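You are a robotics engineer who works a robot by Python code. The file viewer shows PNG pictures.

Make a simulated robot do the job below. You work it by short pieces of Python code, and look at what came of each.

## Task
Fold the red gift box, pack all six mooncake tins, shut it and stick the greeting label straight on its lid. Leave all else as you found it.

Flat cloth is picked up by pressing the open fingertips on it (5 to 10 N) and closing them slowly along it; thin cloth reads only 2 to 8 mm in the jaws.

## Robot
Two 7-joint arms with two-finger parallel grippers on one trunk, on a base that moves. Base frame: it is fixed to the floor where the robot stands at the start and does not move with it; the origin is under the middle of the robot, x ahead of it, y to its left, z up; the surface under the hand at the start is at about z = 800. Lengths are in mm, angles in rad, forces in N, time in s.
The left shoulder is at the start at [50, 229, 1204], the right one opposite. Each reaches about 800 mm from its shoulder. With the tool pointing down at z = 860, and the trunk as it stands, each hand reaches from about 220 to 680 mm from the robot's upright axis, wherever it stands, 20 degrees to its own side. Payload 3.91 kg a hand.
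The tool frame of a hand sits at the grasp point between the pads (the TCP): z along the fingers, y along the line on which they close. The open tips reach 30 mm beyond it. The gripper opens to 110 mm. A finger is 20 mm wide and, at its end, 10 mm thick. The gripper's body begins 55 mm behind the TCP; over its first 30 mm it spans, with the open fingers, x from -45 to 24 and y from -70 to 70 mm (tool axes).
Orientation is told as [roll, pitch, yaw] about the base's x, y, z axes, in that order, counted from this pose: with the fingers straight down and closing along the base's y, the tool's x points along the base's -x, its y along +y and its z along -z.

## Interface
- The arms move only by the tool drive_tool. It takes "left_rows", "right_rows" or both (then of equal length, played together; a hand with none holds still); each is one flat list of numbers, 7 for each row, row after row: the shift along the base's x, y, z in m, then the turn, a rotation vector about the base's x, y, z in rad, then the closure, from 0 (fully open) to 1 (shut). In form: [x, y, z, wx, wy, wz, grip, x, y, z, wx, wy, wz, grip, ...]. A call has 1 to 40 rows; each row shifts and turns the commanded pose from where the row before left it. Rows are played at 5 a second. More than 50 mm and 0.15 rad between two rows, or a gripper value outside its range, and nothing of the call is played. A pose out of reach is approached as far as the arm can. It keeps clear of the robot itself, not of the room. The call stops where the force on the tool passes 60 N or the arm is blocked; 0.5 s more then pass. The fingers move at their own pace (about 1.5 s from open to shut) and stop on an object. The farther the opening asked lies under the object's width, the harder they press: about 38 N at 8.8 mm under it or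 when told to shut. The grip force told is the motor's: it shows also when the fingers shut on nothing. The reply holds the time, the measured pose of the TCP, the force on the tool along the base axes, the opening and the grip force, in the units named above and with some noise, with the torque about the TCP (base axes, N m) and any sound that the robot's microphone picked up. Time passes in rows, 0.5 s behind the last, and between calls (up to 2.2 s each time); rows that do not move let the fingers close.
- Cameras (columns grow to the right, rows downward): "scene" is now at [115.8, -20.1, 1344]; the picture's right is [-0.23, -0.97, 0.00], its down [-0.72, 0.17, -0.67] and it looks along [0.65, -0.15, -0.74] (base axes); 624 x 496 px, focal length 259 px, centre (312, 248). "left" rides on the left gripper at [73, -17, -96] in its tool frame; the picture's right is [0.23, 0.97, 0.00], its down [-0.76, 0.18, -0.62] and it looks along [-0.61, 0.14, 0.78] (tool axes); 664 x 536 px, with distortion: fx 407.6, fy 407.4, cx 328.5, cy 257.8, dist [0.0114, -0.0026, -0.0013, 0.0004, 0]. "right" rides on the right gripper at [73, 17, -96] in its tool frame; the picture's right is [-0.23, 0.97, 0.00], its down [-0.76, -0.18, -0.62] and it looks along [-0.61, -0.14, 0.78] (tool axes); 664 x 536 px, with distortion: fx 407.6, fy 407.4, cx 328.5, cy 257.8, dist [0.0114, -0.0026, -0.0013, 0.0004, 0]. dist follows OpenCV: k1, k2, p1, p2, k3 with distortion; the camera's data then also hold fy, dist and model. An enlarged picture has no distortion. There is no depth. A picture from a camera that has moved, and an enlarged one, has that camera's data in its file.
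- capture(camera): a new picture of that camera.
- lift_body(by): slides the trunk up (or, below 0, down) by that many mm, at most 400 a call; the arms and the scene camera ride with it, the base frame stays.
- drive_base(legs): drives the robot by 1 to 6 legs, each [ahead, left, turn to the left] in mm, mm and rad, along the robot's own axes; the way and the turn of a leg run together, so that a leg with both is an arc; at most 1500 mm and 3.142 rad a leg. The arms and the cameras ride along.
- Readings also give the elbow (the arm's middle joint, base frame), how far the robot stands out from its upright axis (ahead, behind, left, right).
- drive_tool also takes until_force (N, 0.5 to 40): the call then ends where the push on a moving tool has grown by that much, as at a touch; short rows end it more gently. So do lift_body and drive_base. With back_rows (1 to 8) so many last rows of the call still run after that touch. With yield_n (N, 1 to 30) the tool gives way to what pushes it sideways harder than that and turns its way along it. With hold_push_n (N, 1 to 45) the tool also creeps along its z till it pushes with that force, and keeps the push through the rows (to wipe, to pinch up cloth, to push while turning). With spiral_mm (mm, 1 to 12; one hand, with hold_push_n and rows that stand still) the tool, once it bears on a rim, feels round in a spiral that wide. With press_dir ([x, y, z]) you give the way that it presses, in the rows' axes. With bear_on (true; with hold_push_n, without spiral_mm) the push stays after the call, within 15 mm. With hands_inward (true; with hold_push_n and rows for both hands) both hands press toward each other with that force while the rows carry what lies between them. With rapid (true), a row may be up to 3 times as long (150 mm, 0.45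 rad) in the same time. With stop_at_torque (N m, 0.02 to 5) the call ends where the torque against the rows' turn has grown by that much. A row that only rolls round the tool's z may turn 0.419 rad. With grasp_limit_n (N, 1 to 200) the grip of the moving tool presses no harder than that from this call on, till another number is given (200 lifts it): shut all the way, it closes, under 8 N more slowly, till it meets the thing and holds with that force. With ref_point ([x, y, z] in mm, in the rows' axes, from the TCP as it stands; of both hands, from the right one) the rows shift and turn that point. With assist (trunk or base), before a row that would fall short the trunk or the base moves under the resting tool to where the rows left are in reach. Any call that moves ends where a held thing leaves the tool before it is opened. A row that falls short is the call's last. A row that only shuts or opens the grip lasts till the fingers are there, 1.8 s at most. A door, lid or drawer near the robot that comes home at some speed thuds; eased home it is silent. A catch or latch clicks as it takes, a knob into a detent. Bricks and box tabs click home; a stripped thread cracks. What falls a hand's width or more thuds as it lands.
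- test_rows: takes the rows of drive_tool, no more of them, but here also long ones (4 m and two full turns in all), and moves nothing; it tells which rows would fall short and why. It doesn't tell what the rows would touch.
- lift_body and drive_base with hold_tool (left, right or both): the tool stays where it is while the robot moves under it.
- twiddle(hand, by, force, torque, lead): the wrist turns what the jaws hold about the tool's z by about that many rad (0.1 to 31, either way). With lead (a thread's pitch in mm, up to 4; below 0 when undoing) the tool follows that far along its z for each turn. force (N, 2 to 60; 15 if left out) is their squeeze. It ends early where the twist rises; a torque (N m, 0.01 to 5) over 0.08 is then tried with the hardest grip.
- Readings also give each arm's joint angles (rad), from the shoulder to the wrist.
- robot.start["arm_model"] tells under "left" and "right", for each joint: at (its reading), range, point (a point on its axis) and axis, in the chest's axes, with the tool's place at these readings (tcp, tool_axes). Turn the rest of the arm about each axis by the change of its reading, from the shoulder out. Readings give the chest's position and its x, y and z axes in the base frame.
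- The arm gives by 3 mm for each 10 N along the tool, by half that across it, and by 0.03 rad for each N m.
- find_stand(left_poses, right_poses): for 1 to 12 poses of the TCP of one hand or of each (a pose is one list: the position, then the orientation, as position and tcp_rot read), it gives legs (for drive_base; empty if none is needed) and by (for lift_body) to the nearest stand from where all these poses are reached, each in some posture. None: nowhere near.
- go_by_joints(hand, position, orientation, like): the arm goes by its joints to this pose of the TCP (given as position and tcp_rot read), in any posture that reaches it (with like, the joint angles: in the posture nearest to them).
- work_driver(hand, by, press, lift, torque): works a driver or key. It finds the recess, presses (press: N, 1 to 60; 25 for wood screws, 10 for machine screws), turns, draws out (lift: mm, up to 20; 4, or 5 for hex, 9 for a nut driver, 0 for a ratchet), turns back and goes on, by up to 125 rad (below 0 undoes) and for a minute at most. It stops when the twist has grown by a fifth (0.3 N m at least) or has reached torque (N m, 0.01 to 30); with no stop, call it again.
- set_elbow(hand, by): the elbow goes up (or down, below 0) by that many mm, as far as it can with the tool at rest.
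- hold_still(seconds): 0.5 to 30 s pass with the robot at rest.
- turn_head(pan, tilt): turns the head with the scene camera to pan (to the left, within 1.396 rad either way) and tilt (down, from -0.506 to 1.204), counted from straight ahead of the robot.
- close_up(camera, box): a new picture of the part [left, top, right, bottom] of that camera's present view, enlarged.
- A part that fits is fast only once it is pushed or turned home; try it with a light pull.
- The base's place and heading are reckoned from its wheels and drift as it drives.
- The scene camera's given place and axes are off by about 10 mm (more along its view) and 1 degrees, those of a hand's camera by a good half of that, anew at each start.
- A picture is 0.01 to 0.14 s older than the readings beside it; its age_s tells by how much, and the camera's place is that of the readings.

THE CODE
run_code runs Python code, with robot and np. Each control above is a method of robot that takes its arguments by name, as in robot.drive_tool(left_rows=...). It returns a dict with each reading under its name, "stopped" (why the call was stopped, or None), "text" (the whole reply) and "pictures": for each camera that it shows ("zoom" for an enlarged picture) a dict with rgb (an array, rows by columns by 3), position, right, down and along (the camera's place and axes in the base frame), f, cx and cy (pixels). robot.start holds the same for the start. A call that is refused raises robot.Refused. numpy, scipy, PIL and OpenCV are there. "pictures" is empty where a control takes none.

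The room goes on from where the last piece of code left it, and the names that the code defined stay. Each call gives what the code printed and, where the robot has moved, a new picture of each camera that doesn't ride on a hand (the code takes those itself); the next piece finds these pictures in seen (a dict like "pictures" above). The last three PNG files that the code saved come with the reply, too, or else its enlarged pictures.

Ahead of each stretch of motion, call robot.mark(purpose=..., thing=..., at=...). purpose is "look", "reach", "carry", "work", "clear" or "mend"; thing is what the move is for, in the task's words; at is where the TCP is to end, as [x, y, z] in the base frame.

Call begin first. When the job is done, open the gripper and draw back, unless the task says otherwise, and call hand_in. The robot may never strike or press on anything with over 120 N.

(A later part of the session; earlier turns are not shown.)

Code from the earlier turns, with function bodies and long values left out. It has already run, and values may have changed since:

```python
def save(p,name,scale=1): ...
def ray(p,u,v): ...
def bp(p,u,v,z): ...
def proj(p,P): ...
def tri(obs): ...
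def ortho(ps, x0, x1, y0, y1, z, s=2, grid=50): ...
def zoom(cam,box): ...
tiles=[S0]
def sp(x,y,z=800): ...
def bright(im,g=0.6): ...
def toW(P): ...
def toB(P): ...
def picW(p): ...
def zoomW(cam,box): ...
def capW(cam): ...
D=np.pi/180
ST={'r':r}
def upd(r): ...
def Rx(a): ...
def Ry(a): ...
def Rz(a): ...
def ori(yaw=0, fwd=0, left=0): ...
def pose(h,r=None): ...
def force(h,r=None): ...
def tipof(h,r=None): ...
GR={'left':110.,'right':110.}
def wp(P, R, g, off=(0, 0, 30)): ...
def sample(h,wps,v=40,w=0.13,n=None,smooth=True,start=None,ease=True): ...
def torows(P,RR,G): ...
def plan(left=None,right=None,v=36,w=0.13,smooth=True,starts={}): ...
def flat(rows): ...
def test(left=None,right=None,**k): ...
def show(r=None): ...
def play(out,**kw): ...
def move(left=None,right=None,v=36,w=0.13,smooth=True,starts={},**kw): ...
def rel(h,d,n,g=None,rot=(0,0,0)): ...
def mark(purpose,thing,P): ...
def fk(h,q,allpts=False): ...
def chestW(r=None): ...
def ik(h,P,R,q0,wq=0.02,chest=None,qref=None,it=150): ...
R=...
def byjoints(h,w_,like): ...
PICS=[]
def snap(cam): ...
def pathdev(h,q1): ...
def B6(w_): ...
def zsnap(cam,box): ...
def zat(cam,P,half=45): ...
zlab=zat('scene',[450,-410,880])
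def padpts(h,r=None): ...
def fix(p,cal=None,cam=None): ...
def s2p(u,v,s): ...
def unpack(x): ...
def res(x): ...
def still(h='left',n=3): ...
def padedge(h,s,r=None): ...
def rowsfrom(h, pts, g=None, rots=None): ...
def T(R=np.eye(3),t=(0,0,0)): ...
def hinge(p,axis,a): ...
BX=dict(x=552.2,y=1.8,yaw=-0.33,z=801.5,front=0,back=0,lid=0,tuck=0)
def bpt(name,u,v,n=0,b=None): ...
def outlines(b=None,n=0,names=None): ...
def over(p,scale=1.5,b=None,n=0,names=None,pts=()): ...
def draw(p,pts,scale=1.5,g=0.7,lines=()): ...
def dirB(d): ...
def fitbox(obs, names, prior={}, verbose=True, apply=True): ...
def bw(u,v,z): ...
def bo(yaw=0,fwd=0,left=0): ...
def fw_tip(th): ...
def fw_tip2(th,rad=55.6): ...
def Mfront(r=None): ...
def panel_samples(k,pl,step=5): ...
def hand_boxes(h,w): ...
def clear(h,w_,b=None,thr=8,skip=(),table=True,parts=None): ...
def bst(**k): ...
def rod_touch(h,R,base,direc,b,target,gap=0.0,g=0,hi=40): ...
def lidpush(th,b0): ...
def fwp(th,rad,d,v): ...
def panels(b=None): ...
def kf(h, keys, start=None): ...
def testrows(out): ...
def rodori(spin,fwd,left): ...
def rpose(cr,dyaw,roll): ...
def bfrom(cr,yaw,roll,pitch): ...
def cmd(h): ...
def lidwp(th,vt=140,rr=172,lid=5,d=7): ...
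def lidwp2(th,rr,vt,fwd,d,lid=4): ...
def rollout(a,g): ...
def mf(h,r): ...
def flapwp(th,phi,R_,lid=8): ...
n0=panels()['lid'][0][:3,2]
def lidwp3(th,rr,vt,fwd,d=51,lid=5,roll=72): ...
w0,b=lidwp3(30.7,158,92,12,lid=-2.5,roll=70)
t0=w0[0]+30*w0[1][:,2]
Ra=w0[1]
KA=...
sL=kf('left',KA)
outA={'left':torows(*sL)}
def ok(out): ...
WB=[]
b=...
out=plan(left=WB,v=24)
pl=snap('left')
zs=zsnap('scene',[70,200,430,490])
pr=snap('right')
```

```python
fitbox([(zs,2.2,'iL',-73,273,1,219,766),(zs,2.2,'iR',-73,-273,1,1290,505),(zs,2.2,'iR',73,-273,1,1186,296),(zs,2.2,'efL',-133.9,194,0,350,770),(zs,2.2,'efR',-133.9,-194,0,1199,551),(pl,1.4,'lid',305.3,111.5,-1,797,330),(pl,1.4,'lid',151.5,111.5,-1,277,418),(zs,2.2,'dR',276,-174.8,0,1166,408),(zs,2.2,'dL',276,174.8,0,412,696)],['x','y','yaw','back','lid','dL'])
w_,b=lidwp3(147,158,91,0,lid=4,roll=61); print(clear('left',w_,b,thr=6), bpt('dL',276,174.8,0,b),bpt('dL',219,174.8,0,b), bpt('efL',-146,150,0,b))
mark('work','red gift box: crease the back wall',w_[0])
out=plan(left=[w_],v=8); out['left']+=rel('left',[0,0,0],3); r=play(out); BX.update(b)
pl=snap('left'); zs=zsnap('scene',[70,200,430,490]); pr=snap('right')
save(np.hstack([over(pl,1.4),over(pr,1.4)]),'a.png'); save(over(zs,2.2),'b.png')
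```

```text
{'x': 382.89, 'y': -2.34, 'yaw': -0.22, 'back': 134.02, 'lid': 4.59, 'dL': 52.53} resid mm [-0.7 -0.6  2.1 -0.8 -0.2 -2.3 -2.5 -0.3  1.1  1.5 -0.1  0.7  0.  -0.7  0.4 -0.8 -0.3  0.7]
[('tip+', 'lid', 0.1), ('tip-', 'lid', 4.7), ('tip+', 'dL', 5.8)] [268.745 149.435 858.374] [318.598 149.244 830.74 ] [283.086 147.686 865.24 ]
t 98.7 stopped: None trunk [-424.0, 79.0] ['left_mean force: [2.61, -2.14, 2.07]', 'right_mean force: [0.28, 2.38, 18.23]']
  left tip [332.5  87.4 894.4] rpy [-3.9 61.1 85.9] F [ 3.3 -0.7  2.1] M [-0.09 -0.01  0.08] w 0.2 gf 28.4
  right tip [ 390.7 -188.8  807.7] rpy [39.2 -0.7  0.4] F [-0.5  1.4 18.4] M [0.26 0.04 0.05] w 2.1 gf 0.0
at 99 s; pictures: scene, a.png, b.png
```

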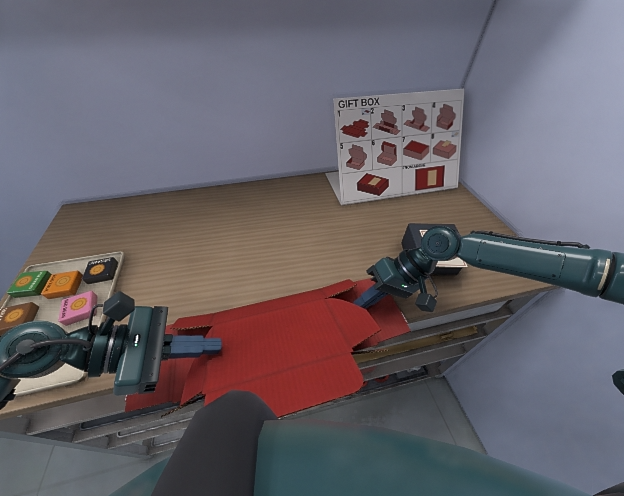

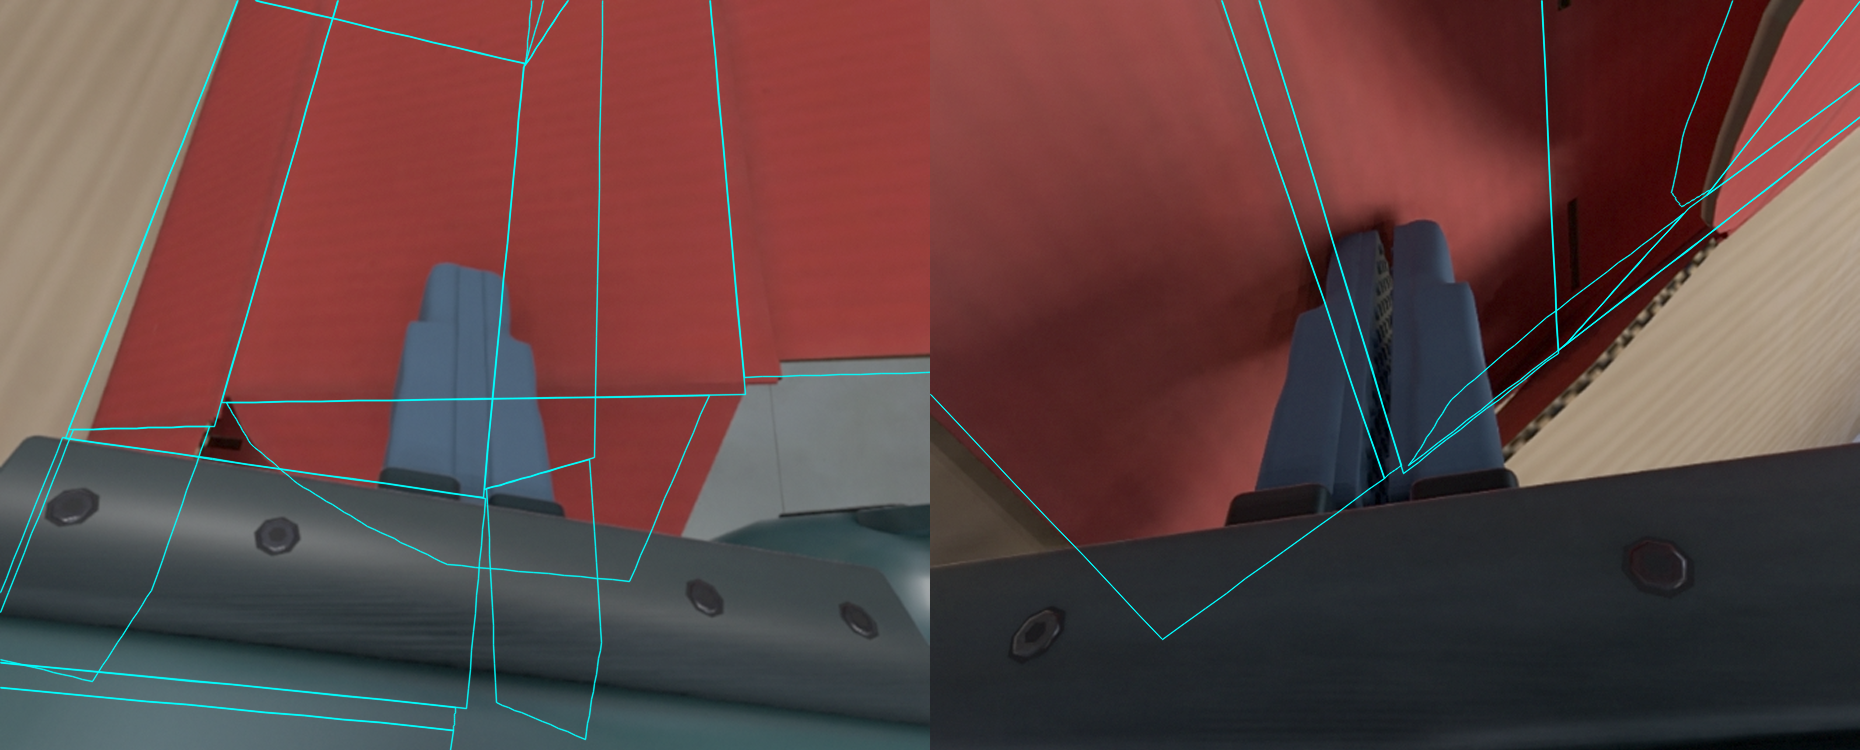

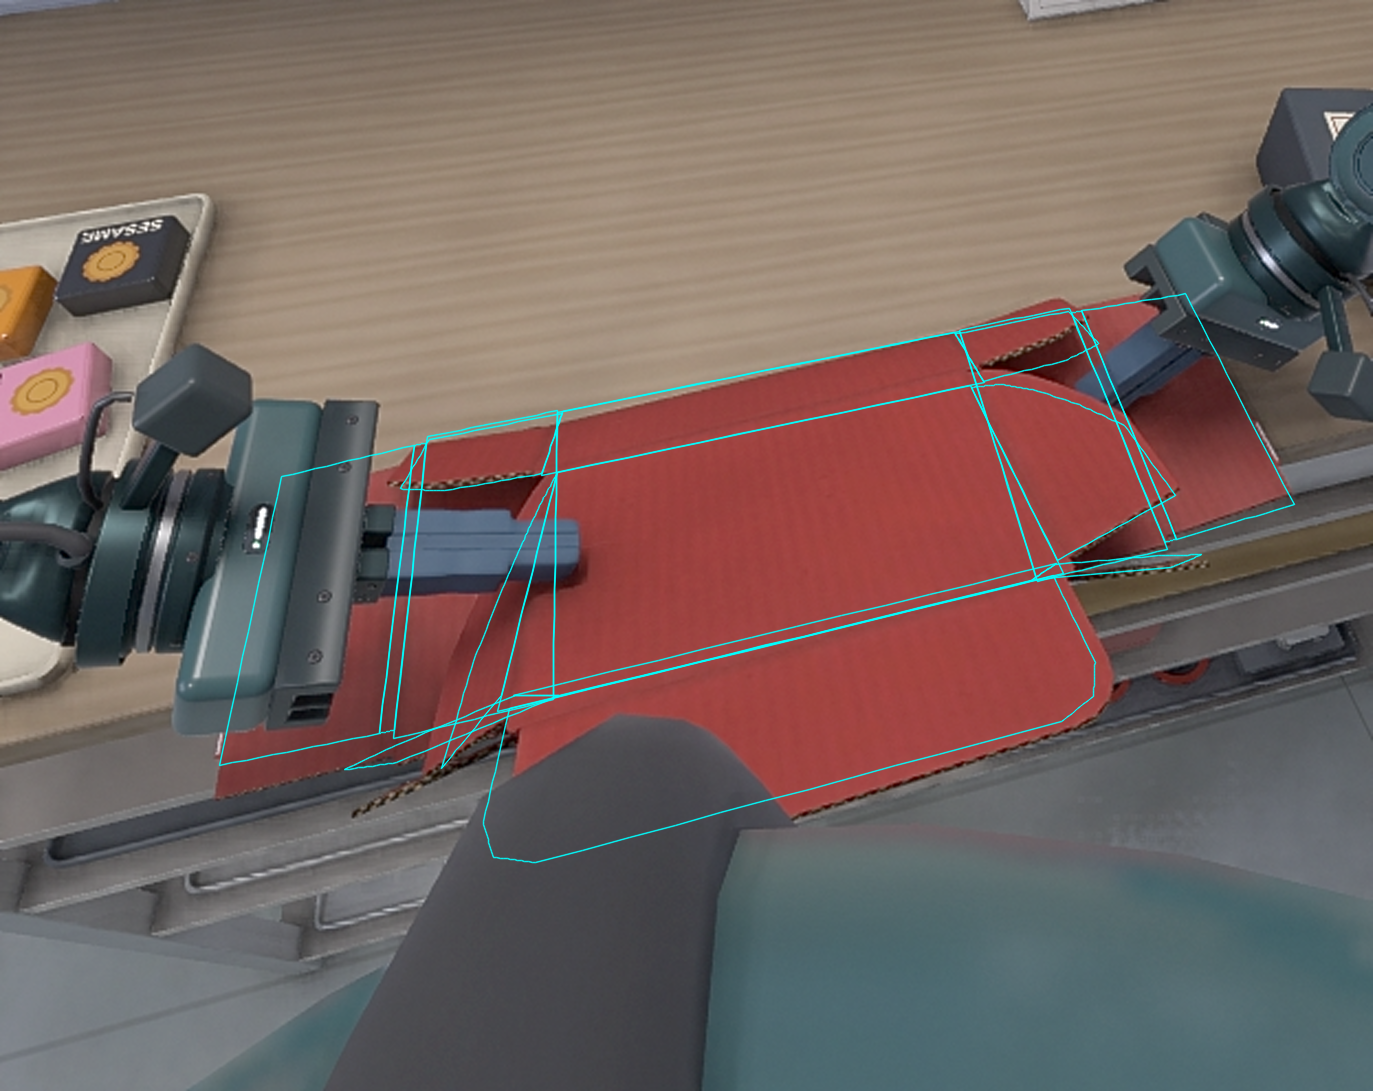

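```python
BX.update(x=378,y=-2.3,yaw=1.0)
WB=[lidwp3(th,160,92,fw,lid=ld,roll=ro)[0] for th,fw,ld,ro in ((132,-2,6,62),(115,-4,6,65),(98,-3,5,67),(80,0,3,69),(64,4,2,70),(52,6,0,70))]
out=plan(left=WB,v=24); out['left']+=rel('left',[0,0,0],2); testrows(out)
mark('clear','red gift box: let the lid swing back',WB[-1][0]); r=play(out)
BX.update(back=58,lid=0,ebL=-8,ebR=-8)
pl=snap('left'); zs=zsnap('scene',[70,140,430,430]); pr=snap('right')
save(np.hstack([over(pl,1.4),over(pr,1.4)]),'a.png'); save(over(zs,2.2),'b.png')
```

```text
left 14 rows; max step 23.8 0.033
every row is in reach
t 102.1 stopped: None trunk [-424.0, 79.0] ['left_mean force: [0.43, 0.21, -0.17]', 'right_mean force: [0.1, 2.51, 17.86]']
  left tip [573.5  95.2 909.5] rpy [-10.4  69.4  85.2] F [-0.9  0.5 -0.4] M [ 0.   -0.01 -0.02] w 0.2 gf 28.7
  right tip [ 390.8 -188.9  807.6] rpy [39.1 -0.6  0.2] F [-1.4  1.6 17.1] M [0.27 0.03 0.  ] w 2.1 gf 0.1
at 102 s; pictures: scene, a.png, b.png
```

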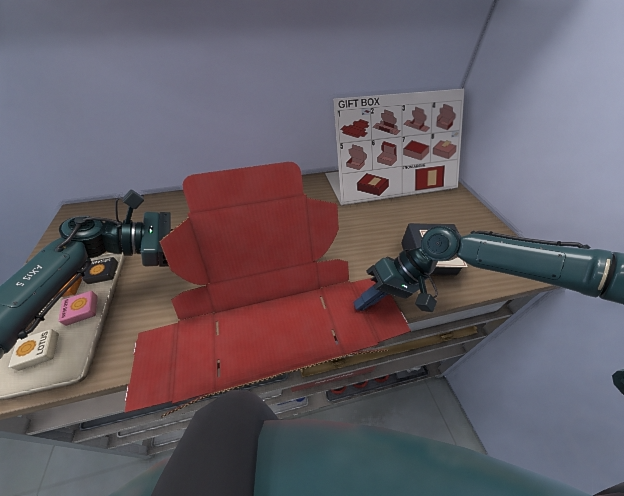

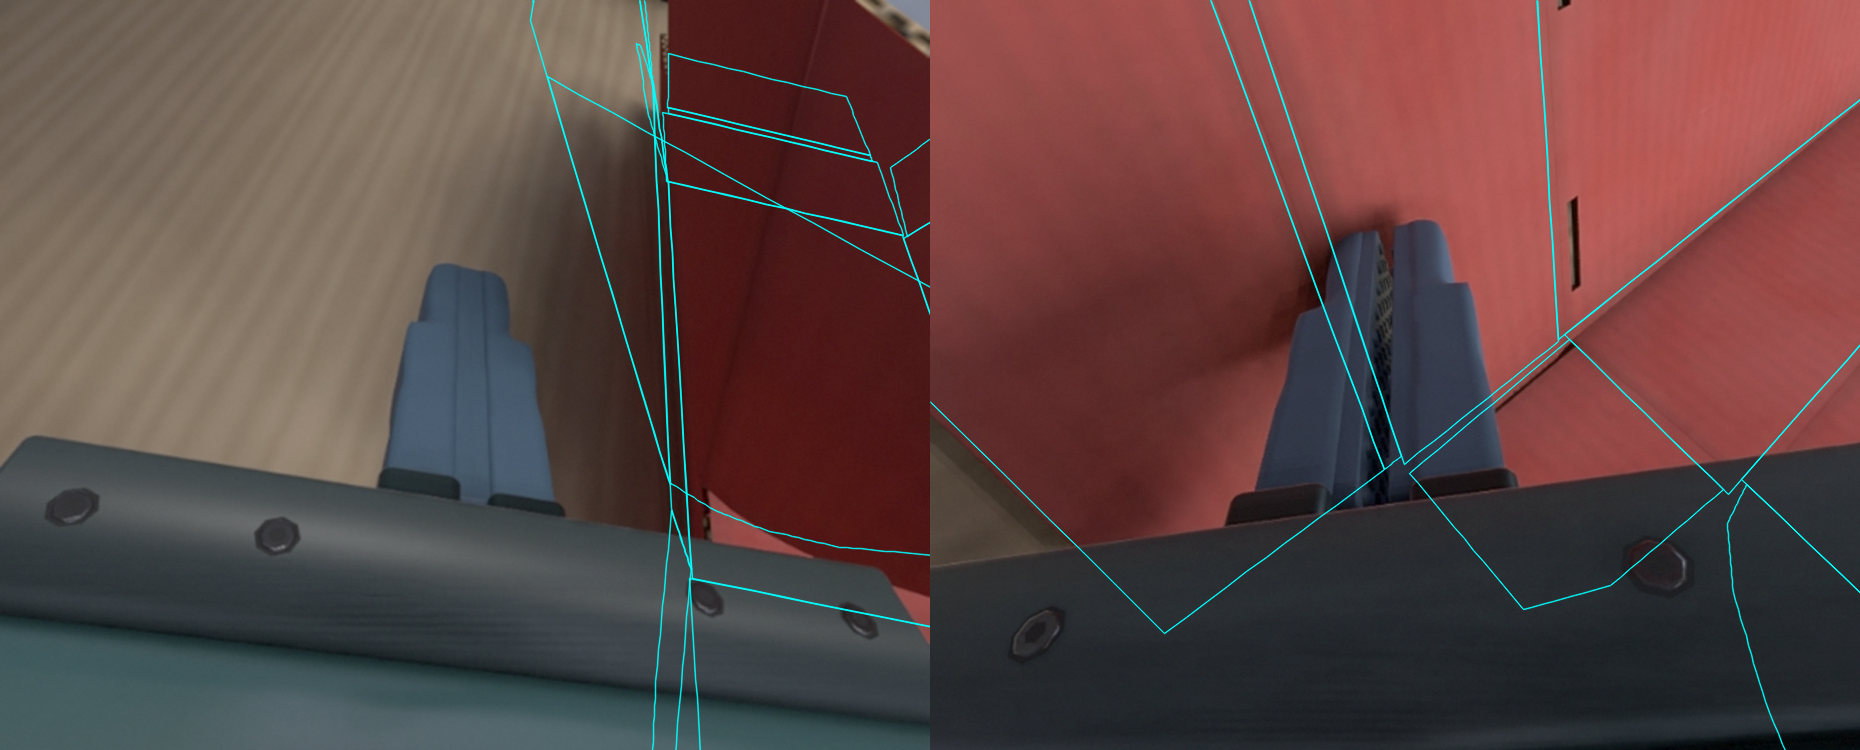

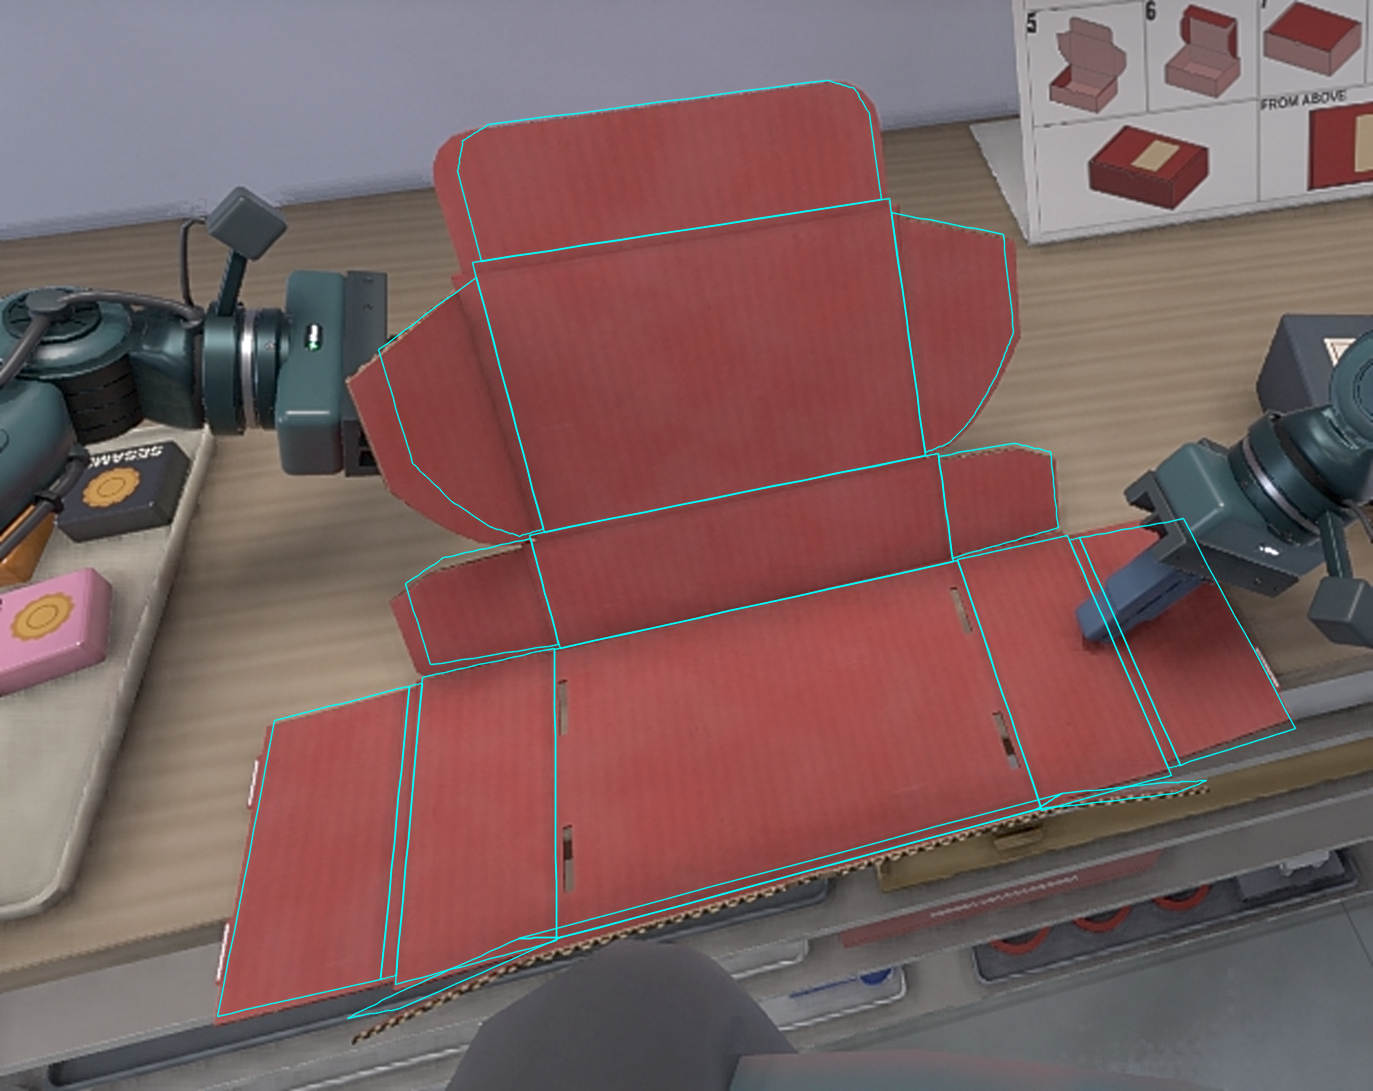

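```python
fitbox([(zs,2.2,'lid',151.5,111.5,1,537,537),(zs,2.2,'lid',305.3,111.5,1,452,277),(zs,2.2,'lid',305.3,-111.5,1,897,206),(zs,2.2,'dR',276,-174.8,0,1014,242),(zs,2.2,'ebL',133.9,194,0,391,600),(zs,2.2,'ebR',133.9,-194,0,1055,455),(zs,2.2,'back',151.5,-119.5,1,942,454),
 (zs,2.2,'iL',73,273,1,271,723),(zs,2.2,'iL',-73,273,1,214,1023),(zs,2.2,'iR',-73,-273,1,1291,719),(zs,2.2,'dL',276,174.8,0,348,382),(zs,2.2,'dL',219,174.8,0,387,490),(zs,2.2,'efL',-133.9,194,0,355,1040),(zs,2.2,'efR',-133.9,-194,0,1208,790),(zs,2.2,'base',42,116.2,1,563,706),(zs,2.2,'base',-42,116.2,1,568,859),(zs,2.2,'base',42,-116.2,1,961,610),(zs,2.2,'base',-42,-116.2,1,1006,740)],['x','y','yaw','back','lid','dL','front','ebL','ebR'])
save(over(zs,2.2),'b.png')
```

```text
{'x': 378.66, 'y': -1.87, 'yaw': 1.65, 'back': 63.63, 'lid': 4.68, 'dL': 40.37, 'front': 67.83, 'ebL': 1.0, 'ebR': -1.12} resid mm [ 0.9  1.4  0.3  0.4  0.  -0.2 -0.4 -1.5  0.2  0.1 -0.1  0.1 -2.7  0.8 -0.3  0.5  0.9 -1.   1.1  0.8 -1.   0.6  0.8 -0.1 -1.8  0.2  0.7 -0.1  0.7 -0.6  0.2
 -1.   0.4 -0.4  0.1 -0. ]
at 102 s; pictures: b.png
```

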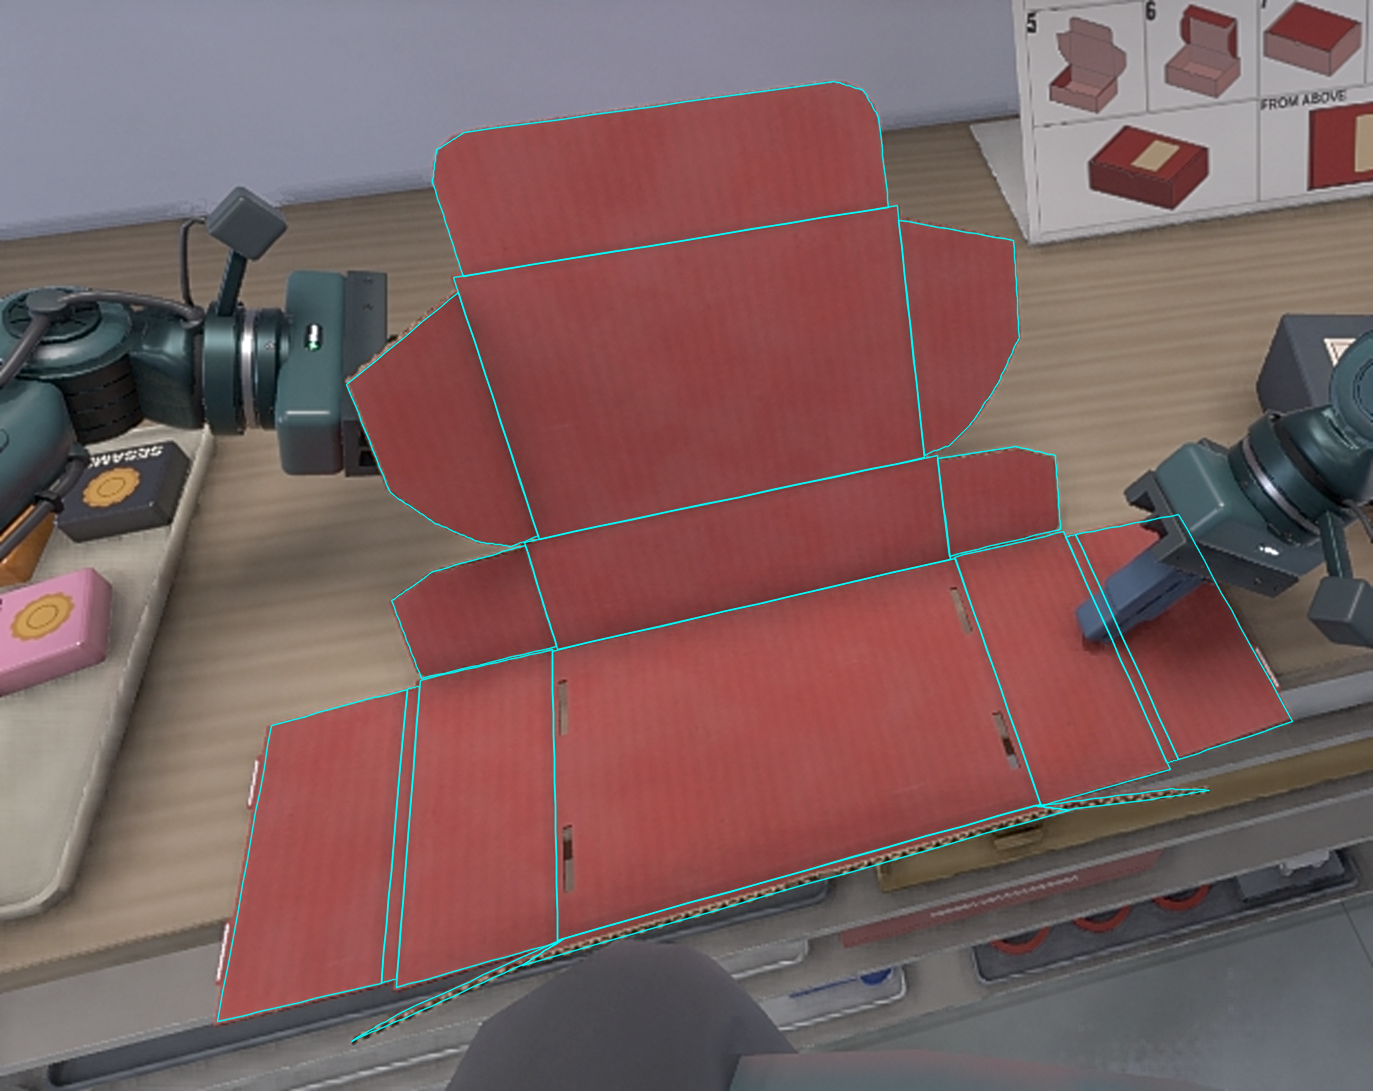

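```python
def earwp(h,name,phi,wall,fwd,roll,s=58,hh=17,spin=0,b0=None):
    b=dict(b0 or BX); b[name]=phi; b['back' if name[1]=='b' else 'front']=wall
    su=1 if name[1]=='b' else -1; sv=1 if name[2]=='L' else -1
    R_=Rz(b['yaw'])@rodori(spin,fwd,-sv*roll); M=panels(b)[name][0]
    P=rod_touch(h,R_,(M@np.array([su*(78.9+hh),sv*(119.5+s),0,1]))[:3],-M[:3,2],b,[name],hi=50)
    return wp(P,R_,0),b
def handpts(h,w_):
    P,R,g=w_; pts=[]
    for n,(lo,hi) in hand_boxes(h,g).items():
        ax=[np.linspace(a,b,max(2,int((b-a)/10)+1)) for a,b in zip(lo,hi)]
        pts.append(np.array(np.meshgrid(*ax)).reshape(3,-1).T)
    return np.vstack(pts)@R.T+P
from scipy.spatial import cKDTree
def handgap(wl,wr): return round(float(cKDTree(handpts('left',wl)).query(handpts('right',wr))[0].min()),0)
HL=wp(bw(15,68,802.5),bo(90),70)
print('hold',clear('left',HL,thr=15))
def nofing(c,name): return [x for x in c if not(x[0][:3] in('tip','fin') and x[1]==name)]
WE=[]
for phi,th,fw,ro,s,hh in ((-1,64,-22,42,62,14),(20,72,-15,42,60,14),(45,72,-5,42,59,14),(70,70,3,42,58,14),(95,66,8,42,57,14),(120,62,12,40,56,15),(140,60,15,38,55,16),(152,60,16,38,55,16)):
    w_,b=earwp('right','ebR',phi,th,fw,ro,s,hh); WE.append(w_); print(phi,np.round(w_[0]+30*w_[1][:,2]),[x for x in clear('right',w_,b,thr=8) if x[1]!='ebR' or x[2]<1.5],handgap(HL,w_))
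WF=[]; bb=bst(ebR=78)
for phi,th,fw,ro,s,hh in ((-9,68,35,35,60,14),(15,76,30,36,60,14),(45,78,22,38,59,14),(70,76,12,40,58,14),(95,73,2,40,57,14),(120,70,-6,38,56,15),(140,68,-12,36,55,16),(152,68,-14,35,55,16)):
    w_,b=earwp('right','efR',phi,th,fw,ro,s,hh,b0=bb); WF.append(w_); print(phi,np.round(w_[0]+30*w_[1][:,2]),[x for x in clear('right',w_,b,thr=8) if x[1]!='efR' or x[2]<1.5],handgap(HL,w_))
```

```text
hold [('tip+', 'base', 0.0), ('tip-', 'base', 0.0), ('tip+', 'table', 2.5), ('tip-', 'table', 2.5)]
-1 [ 483. -180.  807.] [('fin+', 'ebR', 0.0), ('tip+', 'table', 4.3), ('tip-', 'table', -2.4)] 163.0
20 [ 459. -180.  817.] [('tip+', 'ebR', 0.1), ('tip-', 'oR', 7.1)] 155.0
45 [ 435. -170.  825.] [('tip+', 'ebR', 0.0)] 141.0
70 [ 419. -151.  832.] [('tip+', 'ebR', 0.1)] 120.0
95 [ 414. -124.  838.] [('tip+', 'ebR', 0.1)] 92.0
120 [ 421. -100.  839.] [('tip+', 'ebR', 0.1)] 63.0
140 [433. -82. 836.] [('tip+', 'ebR', 0.1), ('tip-', 'ebR', 1.4)] 40.0
152 [440. -74. 831.] [('tip+', 'ebR', 0.1), ('tip-', 'ebR', 0.5)] 32.0
-9 [ 280. -182.  807.] [('tip+', 'efR', 0.0), ('tip-', 'efR', 1.2)] 197.0
15 [ 305. -185.  816.] [('tip+', 'efR', 0.1), ('tip-', 'oR', 6.3)] 180.0
45 [ 335. -172.  822.] [('tip+', 'efR', 0.1)] 152.0
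70 [ 350. -152.  827.] [('tip+', 'efR', 0.1)] 124.0
95 [ 354. -126.  832.] [('tip+', 'efR', 0.0)] 93.0
120 [ 348. -103.  834.] [('tip+', 'efR', 0.0)] 63.0
140 [336. -87. 832.] [('tip+', 'efR', 0.1)] 43.0
152 [327. -78. 829.] [('tip+', 'efR', 0.1), ('tip-', 'efR', 1.0)] 36.0
at 102 s; pictures: none, as the robot has not moved
```

```python
WE=[]
for phi,th,fw,ro,s,hh in ((-1,64,-22,42,62,24),(20,73,-15,42,60,21),(45,73,-5,42,59,20),(70,71,3,42,58,20),(95,66,8,42,57,20),(120,62,12,40,56,20),(140,60,15,38,55,20),(150,59,16,38,55,20)):
    w_,b=earwp('right','ebR',phi,th,fw,ro,s,hh); WE.append(w_)
tp=lambda w_: w_[0]+30*w_[1][:,2]
print([np.round(tp(x)) for x in WE])
Pl,Rl=pose('left'); tl=tipof('left')
KL=[(3,wp(tl-Rl[:,2]*85,Rl,0)),(7,wp([470,205,945],rodori(89,4,-45),15)),(11,wp([405,130,905],rodori(91,0,-16),50)),(14,wp(bw(15,68,840),bo(90),70)),(17,wp(bw(15,68,806),bo(90),70)),(19,wp(bw(15,68,795.5),bo(90),70))]
GR['right']=3
start=tp(WE[0])+[7,0,1]
KR=[(3,wp([392,-200,835],ori(0,0,39),0)),(9,wp([455,-228,835],rodori(0,-12,41),0)),(14,wp(start+[4,-32,4],WE[0][1],0)),(19,wp(start,WE[0][1],0))]
sL=kf('left',KL); sR=kf('right',KR,start=cmd('right'))
for i in range(2,20): print(i,clear('left',(sL[0][i],sL[1][i],sL[2][i]),thr=10) if i<17 else '',clear('right',(sR[0][i],sR[1][i],0),thr=6),end='; ')
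out={'left':torows(*sL),'right':torows(*sR)}; print(); testrows(out)
```

```text
[array([ 488., -180.,  816.]), array([ 462., -180.,  824.]), array([ 437., -170.,  830.]), array([ 421., -151.,  837.]), array([ 417., -123.,  843.]), array([423., -99., 844.]), array([435., -81., 839.]), array([442., -75., 835.])]
2 [] []; 3 [] []; 4 [] []; 5 [] []; 6 [] []; 7 [] []; 8 [] []; 9 [] []; 10 [] []; 11 [] []; 12 [] []; 13 [] []; 14 [] []; 15 [] []; 16 [] []; 17  []; 18  []; 19  [('fin+', 'ebR', 5.3)]; 
left 19 rows; max step 38.8 0.128
right 19 rows; max step 16.0 0.039
every row is in reach
at 102 s; pictures: scene
```

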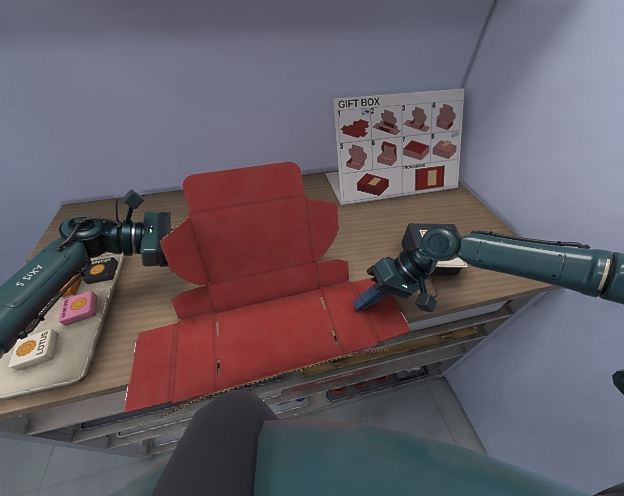

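```python
Rst=picW(R); Rst['cam']='right'
tA=[picW(p) for p in tiles if abs(p['f']-tiles[1]['f'])<1]
for p in tA: p['cam']='scene'
cands=[p for p in tA if 0<proj(fix(p),[440,-400,870])[0]<624 and 0<proj(fix(p),[440,-400,870])[1]<496]
print(len(cands),[np.round(proj(fix(p),[440,-400,870])) for p in cands])
tl0=cands[0]
save(np.hstack([bright(tl0['rgb']),bright(zlab['rgb'])]),'a.png',1.5); save(bright(Rst['rgb'][120:320,230:430]),'b.png',4)
```

```text
Traceback (most recent call last):
  File "code64", line 2, in <module>
    Rst=picW(R); Rst['cam']='right'
  File "code8", line 7, in picW
    q=dict(p); q['position']=toW(p['position'])
ValueError: dictionary update sequence element #0 has length 3; 2 is required
at 102 s; pictures: none, as the robot has not moved
```

```python
Rst=PICS[0]; print(Rst['cam'])
tA=[picW(p) for p in tiles[1:]]
for p in tA: p['cam']='scene'
cands=[p for p in tA if 0<proj(fix(p),[440,-400,870])[0]<624 and 0<proj(fix(p),[440,-400,870])[1]<496]
print(len(cands),[np.round(proj(fix(p),[440,-400,870])) for p in cands])
tl0=cands[0]
save(np.hstack([bright(tl0['rgb']),bright(zlab['rgb'])]),'a.png',1.5); save(bright(Rst['rgb']),'b.png',2)
```

```text
right
1 [array([564., 229.])]
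at 102 s; pictures: a.png, b.png
```

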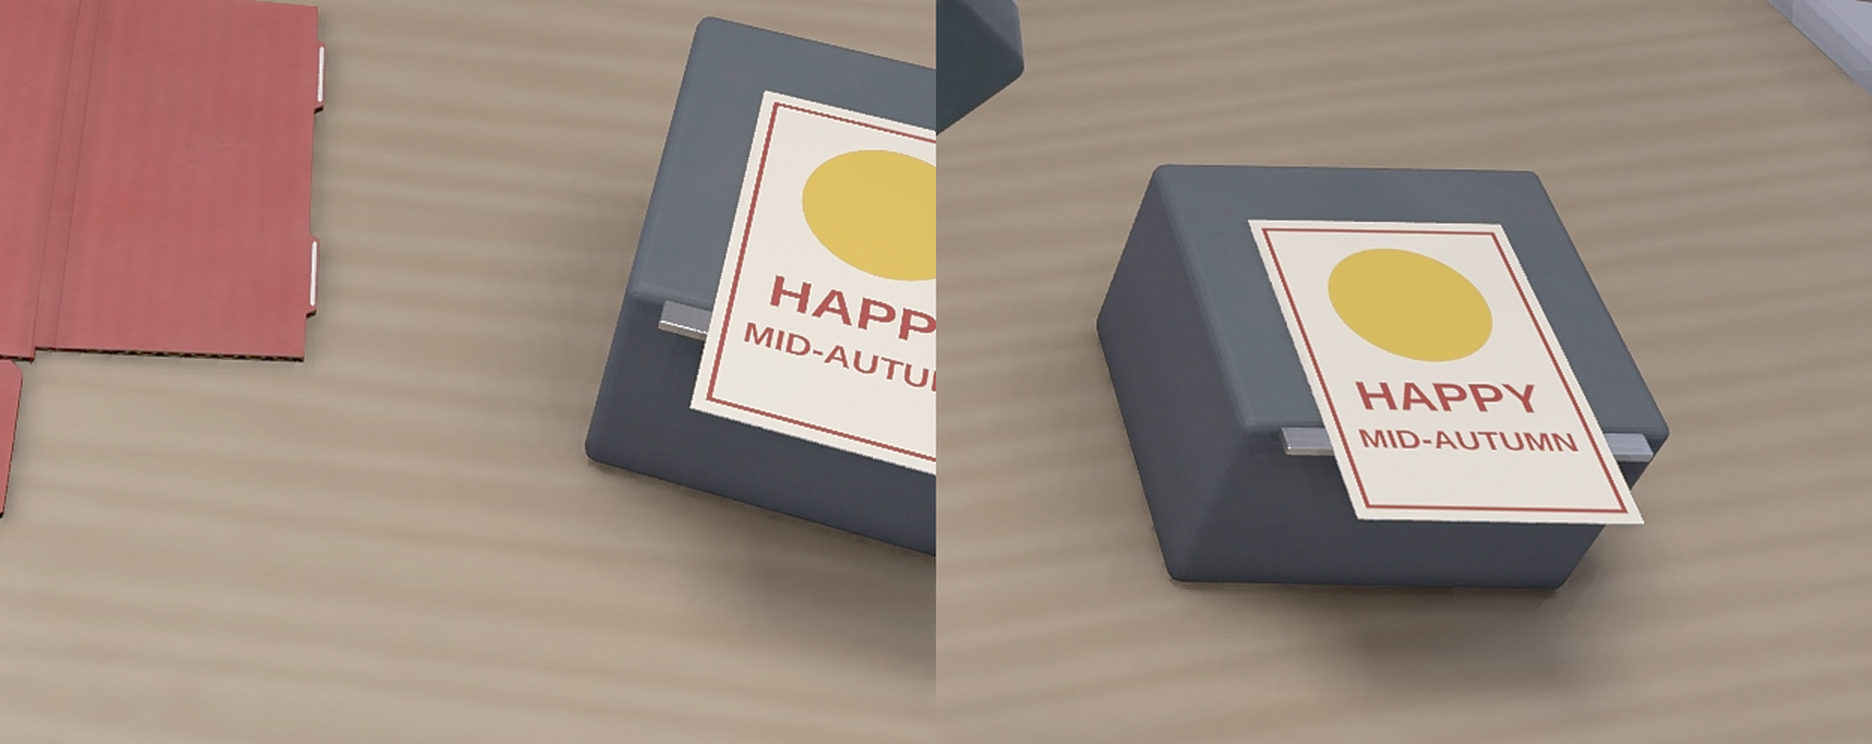

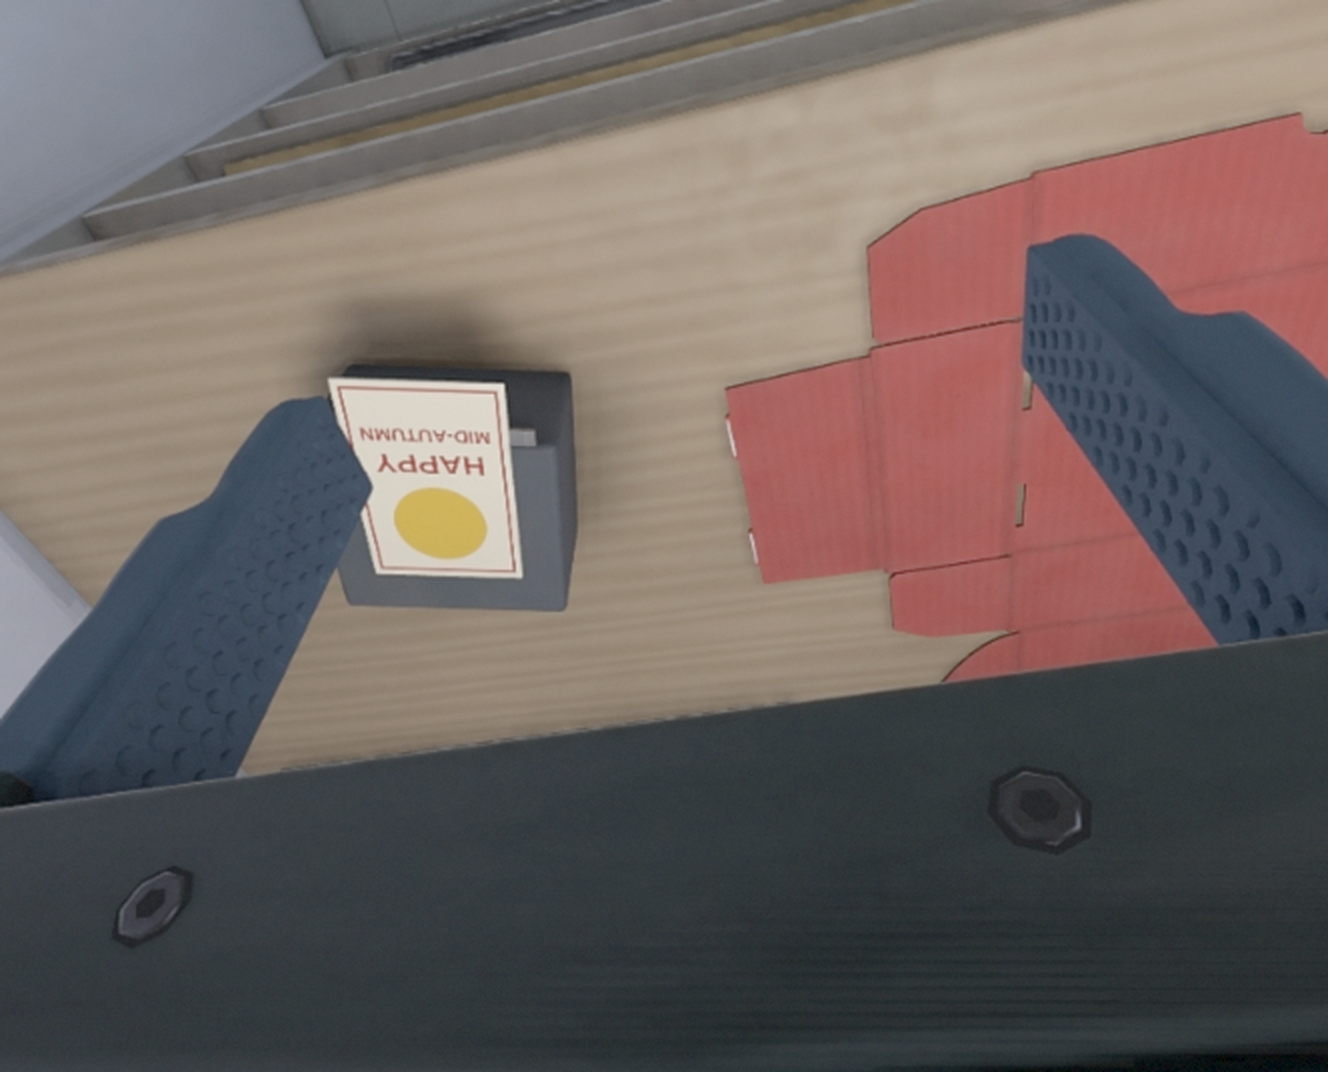

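```python
def T3(a,b,c):
    ob=[]
    if a: ob.append((fix(tl0),*s2p(*a,1.5)))
    if b: ob.append((fix(zlab),*s2p(b[0]-936,b[1],1.5)))
    if c: ob.append((fix(Rst),*s2p(*c,2)))
    return tri(ob)
for n,a,b,c in [('label far L',(765,91),(1248,220),(522,578)),('label near L',(691,408),(1358,519),(504,382)),('label near R',None,(1644,523),(328,378)),('label far R',None,(1501,225),(375,574)),('top far L',(703,16),(1160,165),(566,611)),('top near L',(630,293),(1243,428),(556,446)),('bottom near L',(584,458),(1172,581),(571,371)),('top far R',None,(1535,171),(349,605))]:
    print(n,T3(a,b,c))
```

```text
label far L (array([ 522.687, -389.524,  874.517]), [array([4.7, 0.4]), array([ 2.1, -1.1]), array([ 2.6, -0.6])])
label near L (array([ 412.648, -360.46 ,  873.968]), [array([3.2, 1.6]), array([ 2.4, -0.5]), array([2.4, 0.2])])
label near R (array([ 399.287, -442.998,  862.523]), [array([2.6, 2.1]), array([1., 1.])])
label far R (array([ 518.304, -479.478,  855.638]), [array([-0., -0.]), array([-0., -0.])])
top far L (array([ 550.635, -374.817,  874.837]), [array([3.6, 0.4]), array([ 1.3, -0.6]), array([ 1.9, -0.4])])
top near L (array([ 451.237, -349.367,  870.167]), [array([4. , 0.8]), array([ 1.6, -0.4]), array([ 2.3, -0.2])])
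bottom near L (array([ 449.074, -348.004,  802.22 ]), [array([3.8, 1.3]), array([2.1, 0.2]), array([2.3, 0.3])])
top far R (array([ 538.049, -505.077,  854.988]), [array([0.2, 0.4]), array([0.1, 0.2])])
at 102 s; pictures: none, as the robot has not moved
```

```python
def boxpts(o,e1,e2,l1,l2,z0,z1,st=6):
    pts=[]
    for a in np.linspace(0,l1,int(l1/st)+2):
        for b_ in np.linspace(0,l2,int(l2/st)+2):
            edge=a in(0,l1) or b_ in(0,l2)
            for z in (np.linspace(z0,z1,int((z1-z0)/st)+2) if edge else [z1]): pts.append([*(np.array(o)+a*np.array(e1)+b_*np.array(e2)),z])
    return np.array(pts)
e1=np.array([np.cos(-14.5*D),np.sin(-14.5*D)]); e2=np.array([e1[1],-e1[0]])
OBST={'dispenser':np.vstack([boxpts((449,-347),e1,e2,107,118,800,874),boxpts((411,-359),e1,e2,115,80,873,876)]),'tray':boxpts((360,352),(1,0),(0,1),335,245,800,838)}
def obst(h,w_,thr=15):
    P,R_,g=w_; out=[]
    for k,pts in OBST.items():
        X=(pts-P)@R_
        for n,(lo,hi) in hand_boxes(h,g).items():
            q=np.maximum(np.array(lo)-X,X-np.array(hi)); d=(np.linalg.norm(np.maximum(q,0),axis=1)+np.minimum(q.max(1),0)).min()
            if d<thr: out.append((n,k,round(float(d),1)))
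    return out
def chk(h,s,b=None,thr=8,i0=1,i1=None,ign=()):
    for i in range(i0,i1 or len(s[0])):
        w_=(s[0][i],s[1][i],s[2][i]); c=[x for x in clear(h,w_,b,thr=thr)+obst(h,w_) if not(x[0][:3] in('tip','fin') and x[1] in ign)]
        if c: print('  ',h,i,c)
KR=[(3,wp([395,-197,838],ori(0,0,37),0)),(9,wp([455,-213,838],rodori(0,-12,35),0)),(14,wp(start+[4,-27,8],rodori(0,-21,39),0)),(19,wp(start,WE[0][1],0))]
sR=kf('right',KR,start=cmd('right')); chk('right',sR,i0=2); chk('left',sL,i1=17)
out={'left':torows(*sL),'right':torows(*sR)}; testrows(out)
```

```text
right 16 [('tip+', 'ebR', 7.6)]
   right 17 [('tip+', 'ebR', 7.7)]
   right 18 [('tip+', 'ebR', 7.8), ('fin+', 'ebR', 6.1)]
   right 19 [('tip+', 'ebR', 7.1), ('fin+', 'ebR', 5.3), ('tip-', 'table', 7.6)]
left 19 rows; max step 38.8 0.128
right 19 rows; max step 16.8 0.035
every row is in reach
at 102 s; pictures: scene
```

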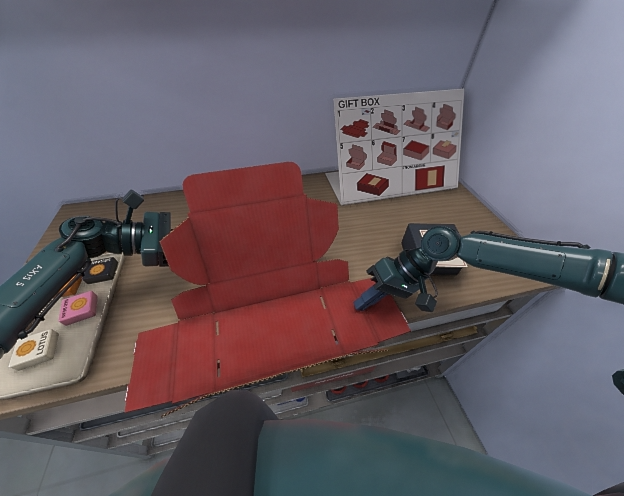

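```python
mark('reach','red gift box: hold the floor, reach the right back ear',KR[-1][1][0]); r=play(out)
def look(box=(70,140,430,430),s=2.2):
    global pl,pr,zs
    pl=snap('left'); zs=zsnap('scene',list(box)); pr=snap('right')
    save(np.hstack([over(pl,1.4),over(pr,1.4)]),'a.png'); save(over(zs,s),'b.png')
look(); print(start)
```

```text
t 107.0 stopped: None trunk [-424.0, 79.0] []
  left tip [393.4  65.  803. ] rpy [ 0.   0.1 91.8] F [-2.1  3.3 18.3] M [0.11 0.17 0.02] w 69.7 gf 0.1
  right tip [ 491.7 -180.7  813.2] rpy [43.4 16.8 17.1] F [ 0.3 -0.4 -0.1] M [-0.02 -0.01 -0.01] w 0.0 gf 29.8
[ 494.54  -180.041  817.104]
at 107 s; pictures: scene, a.png, b.png
```

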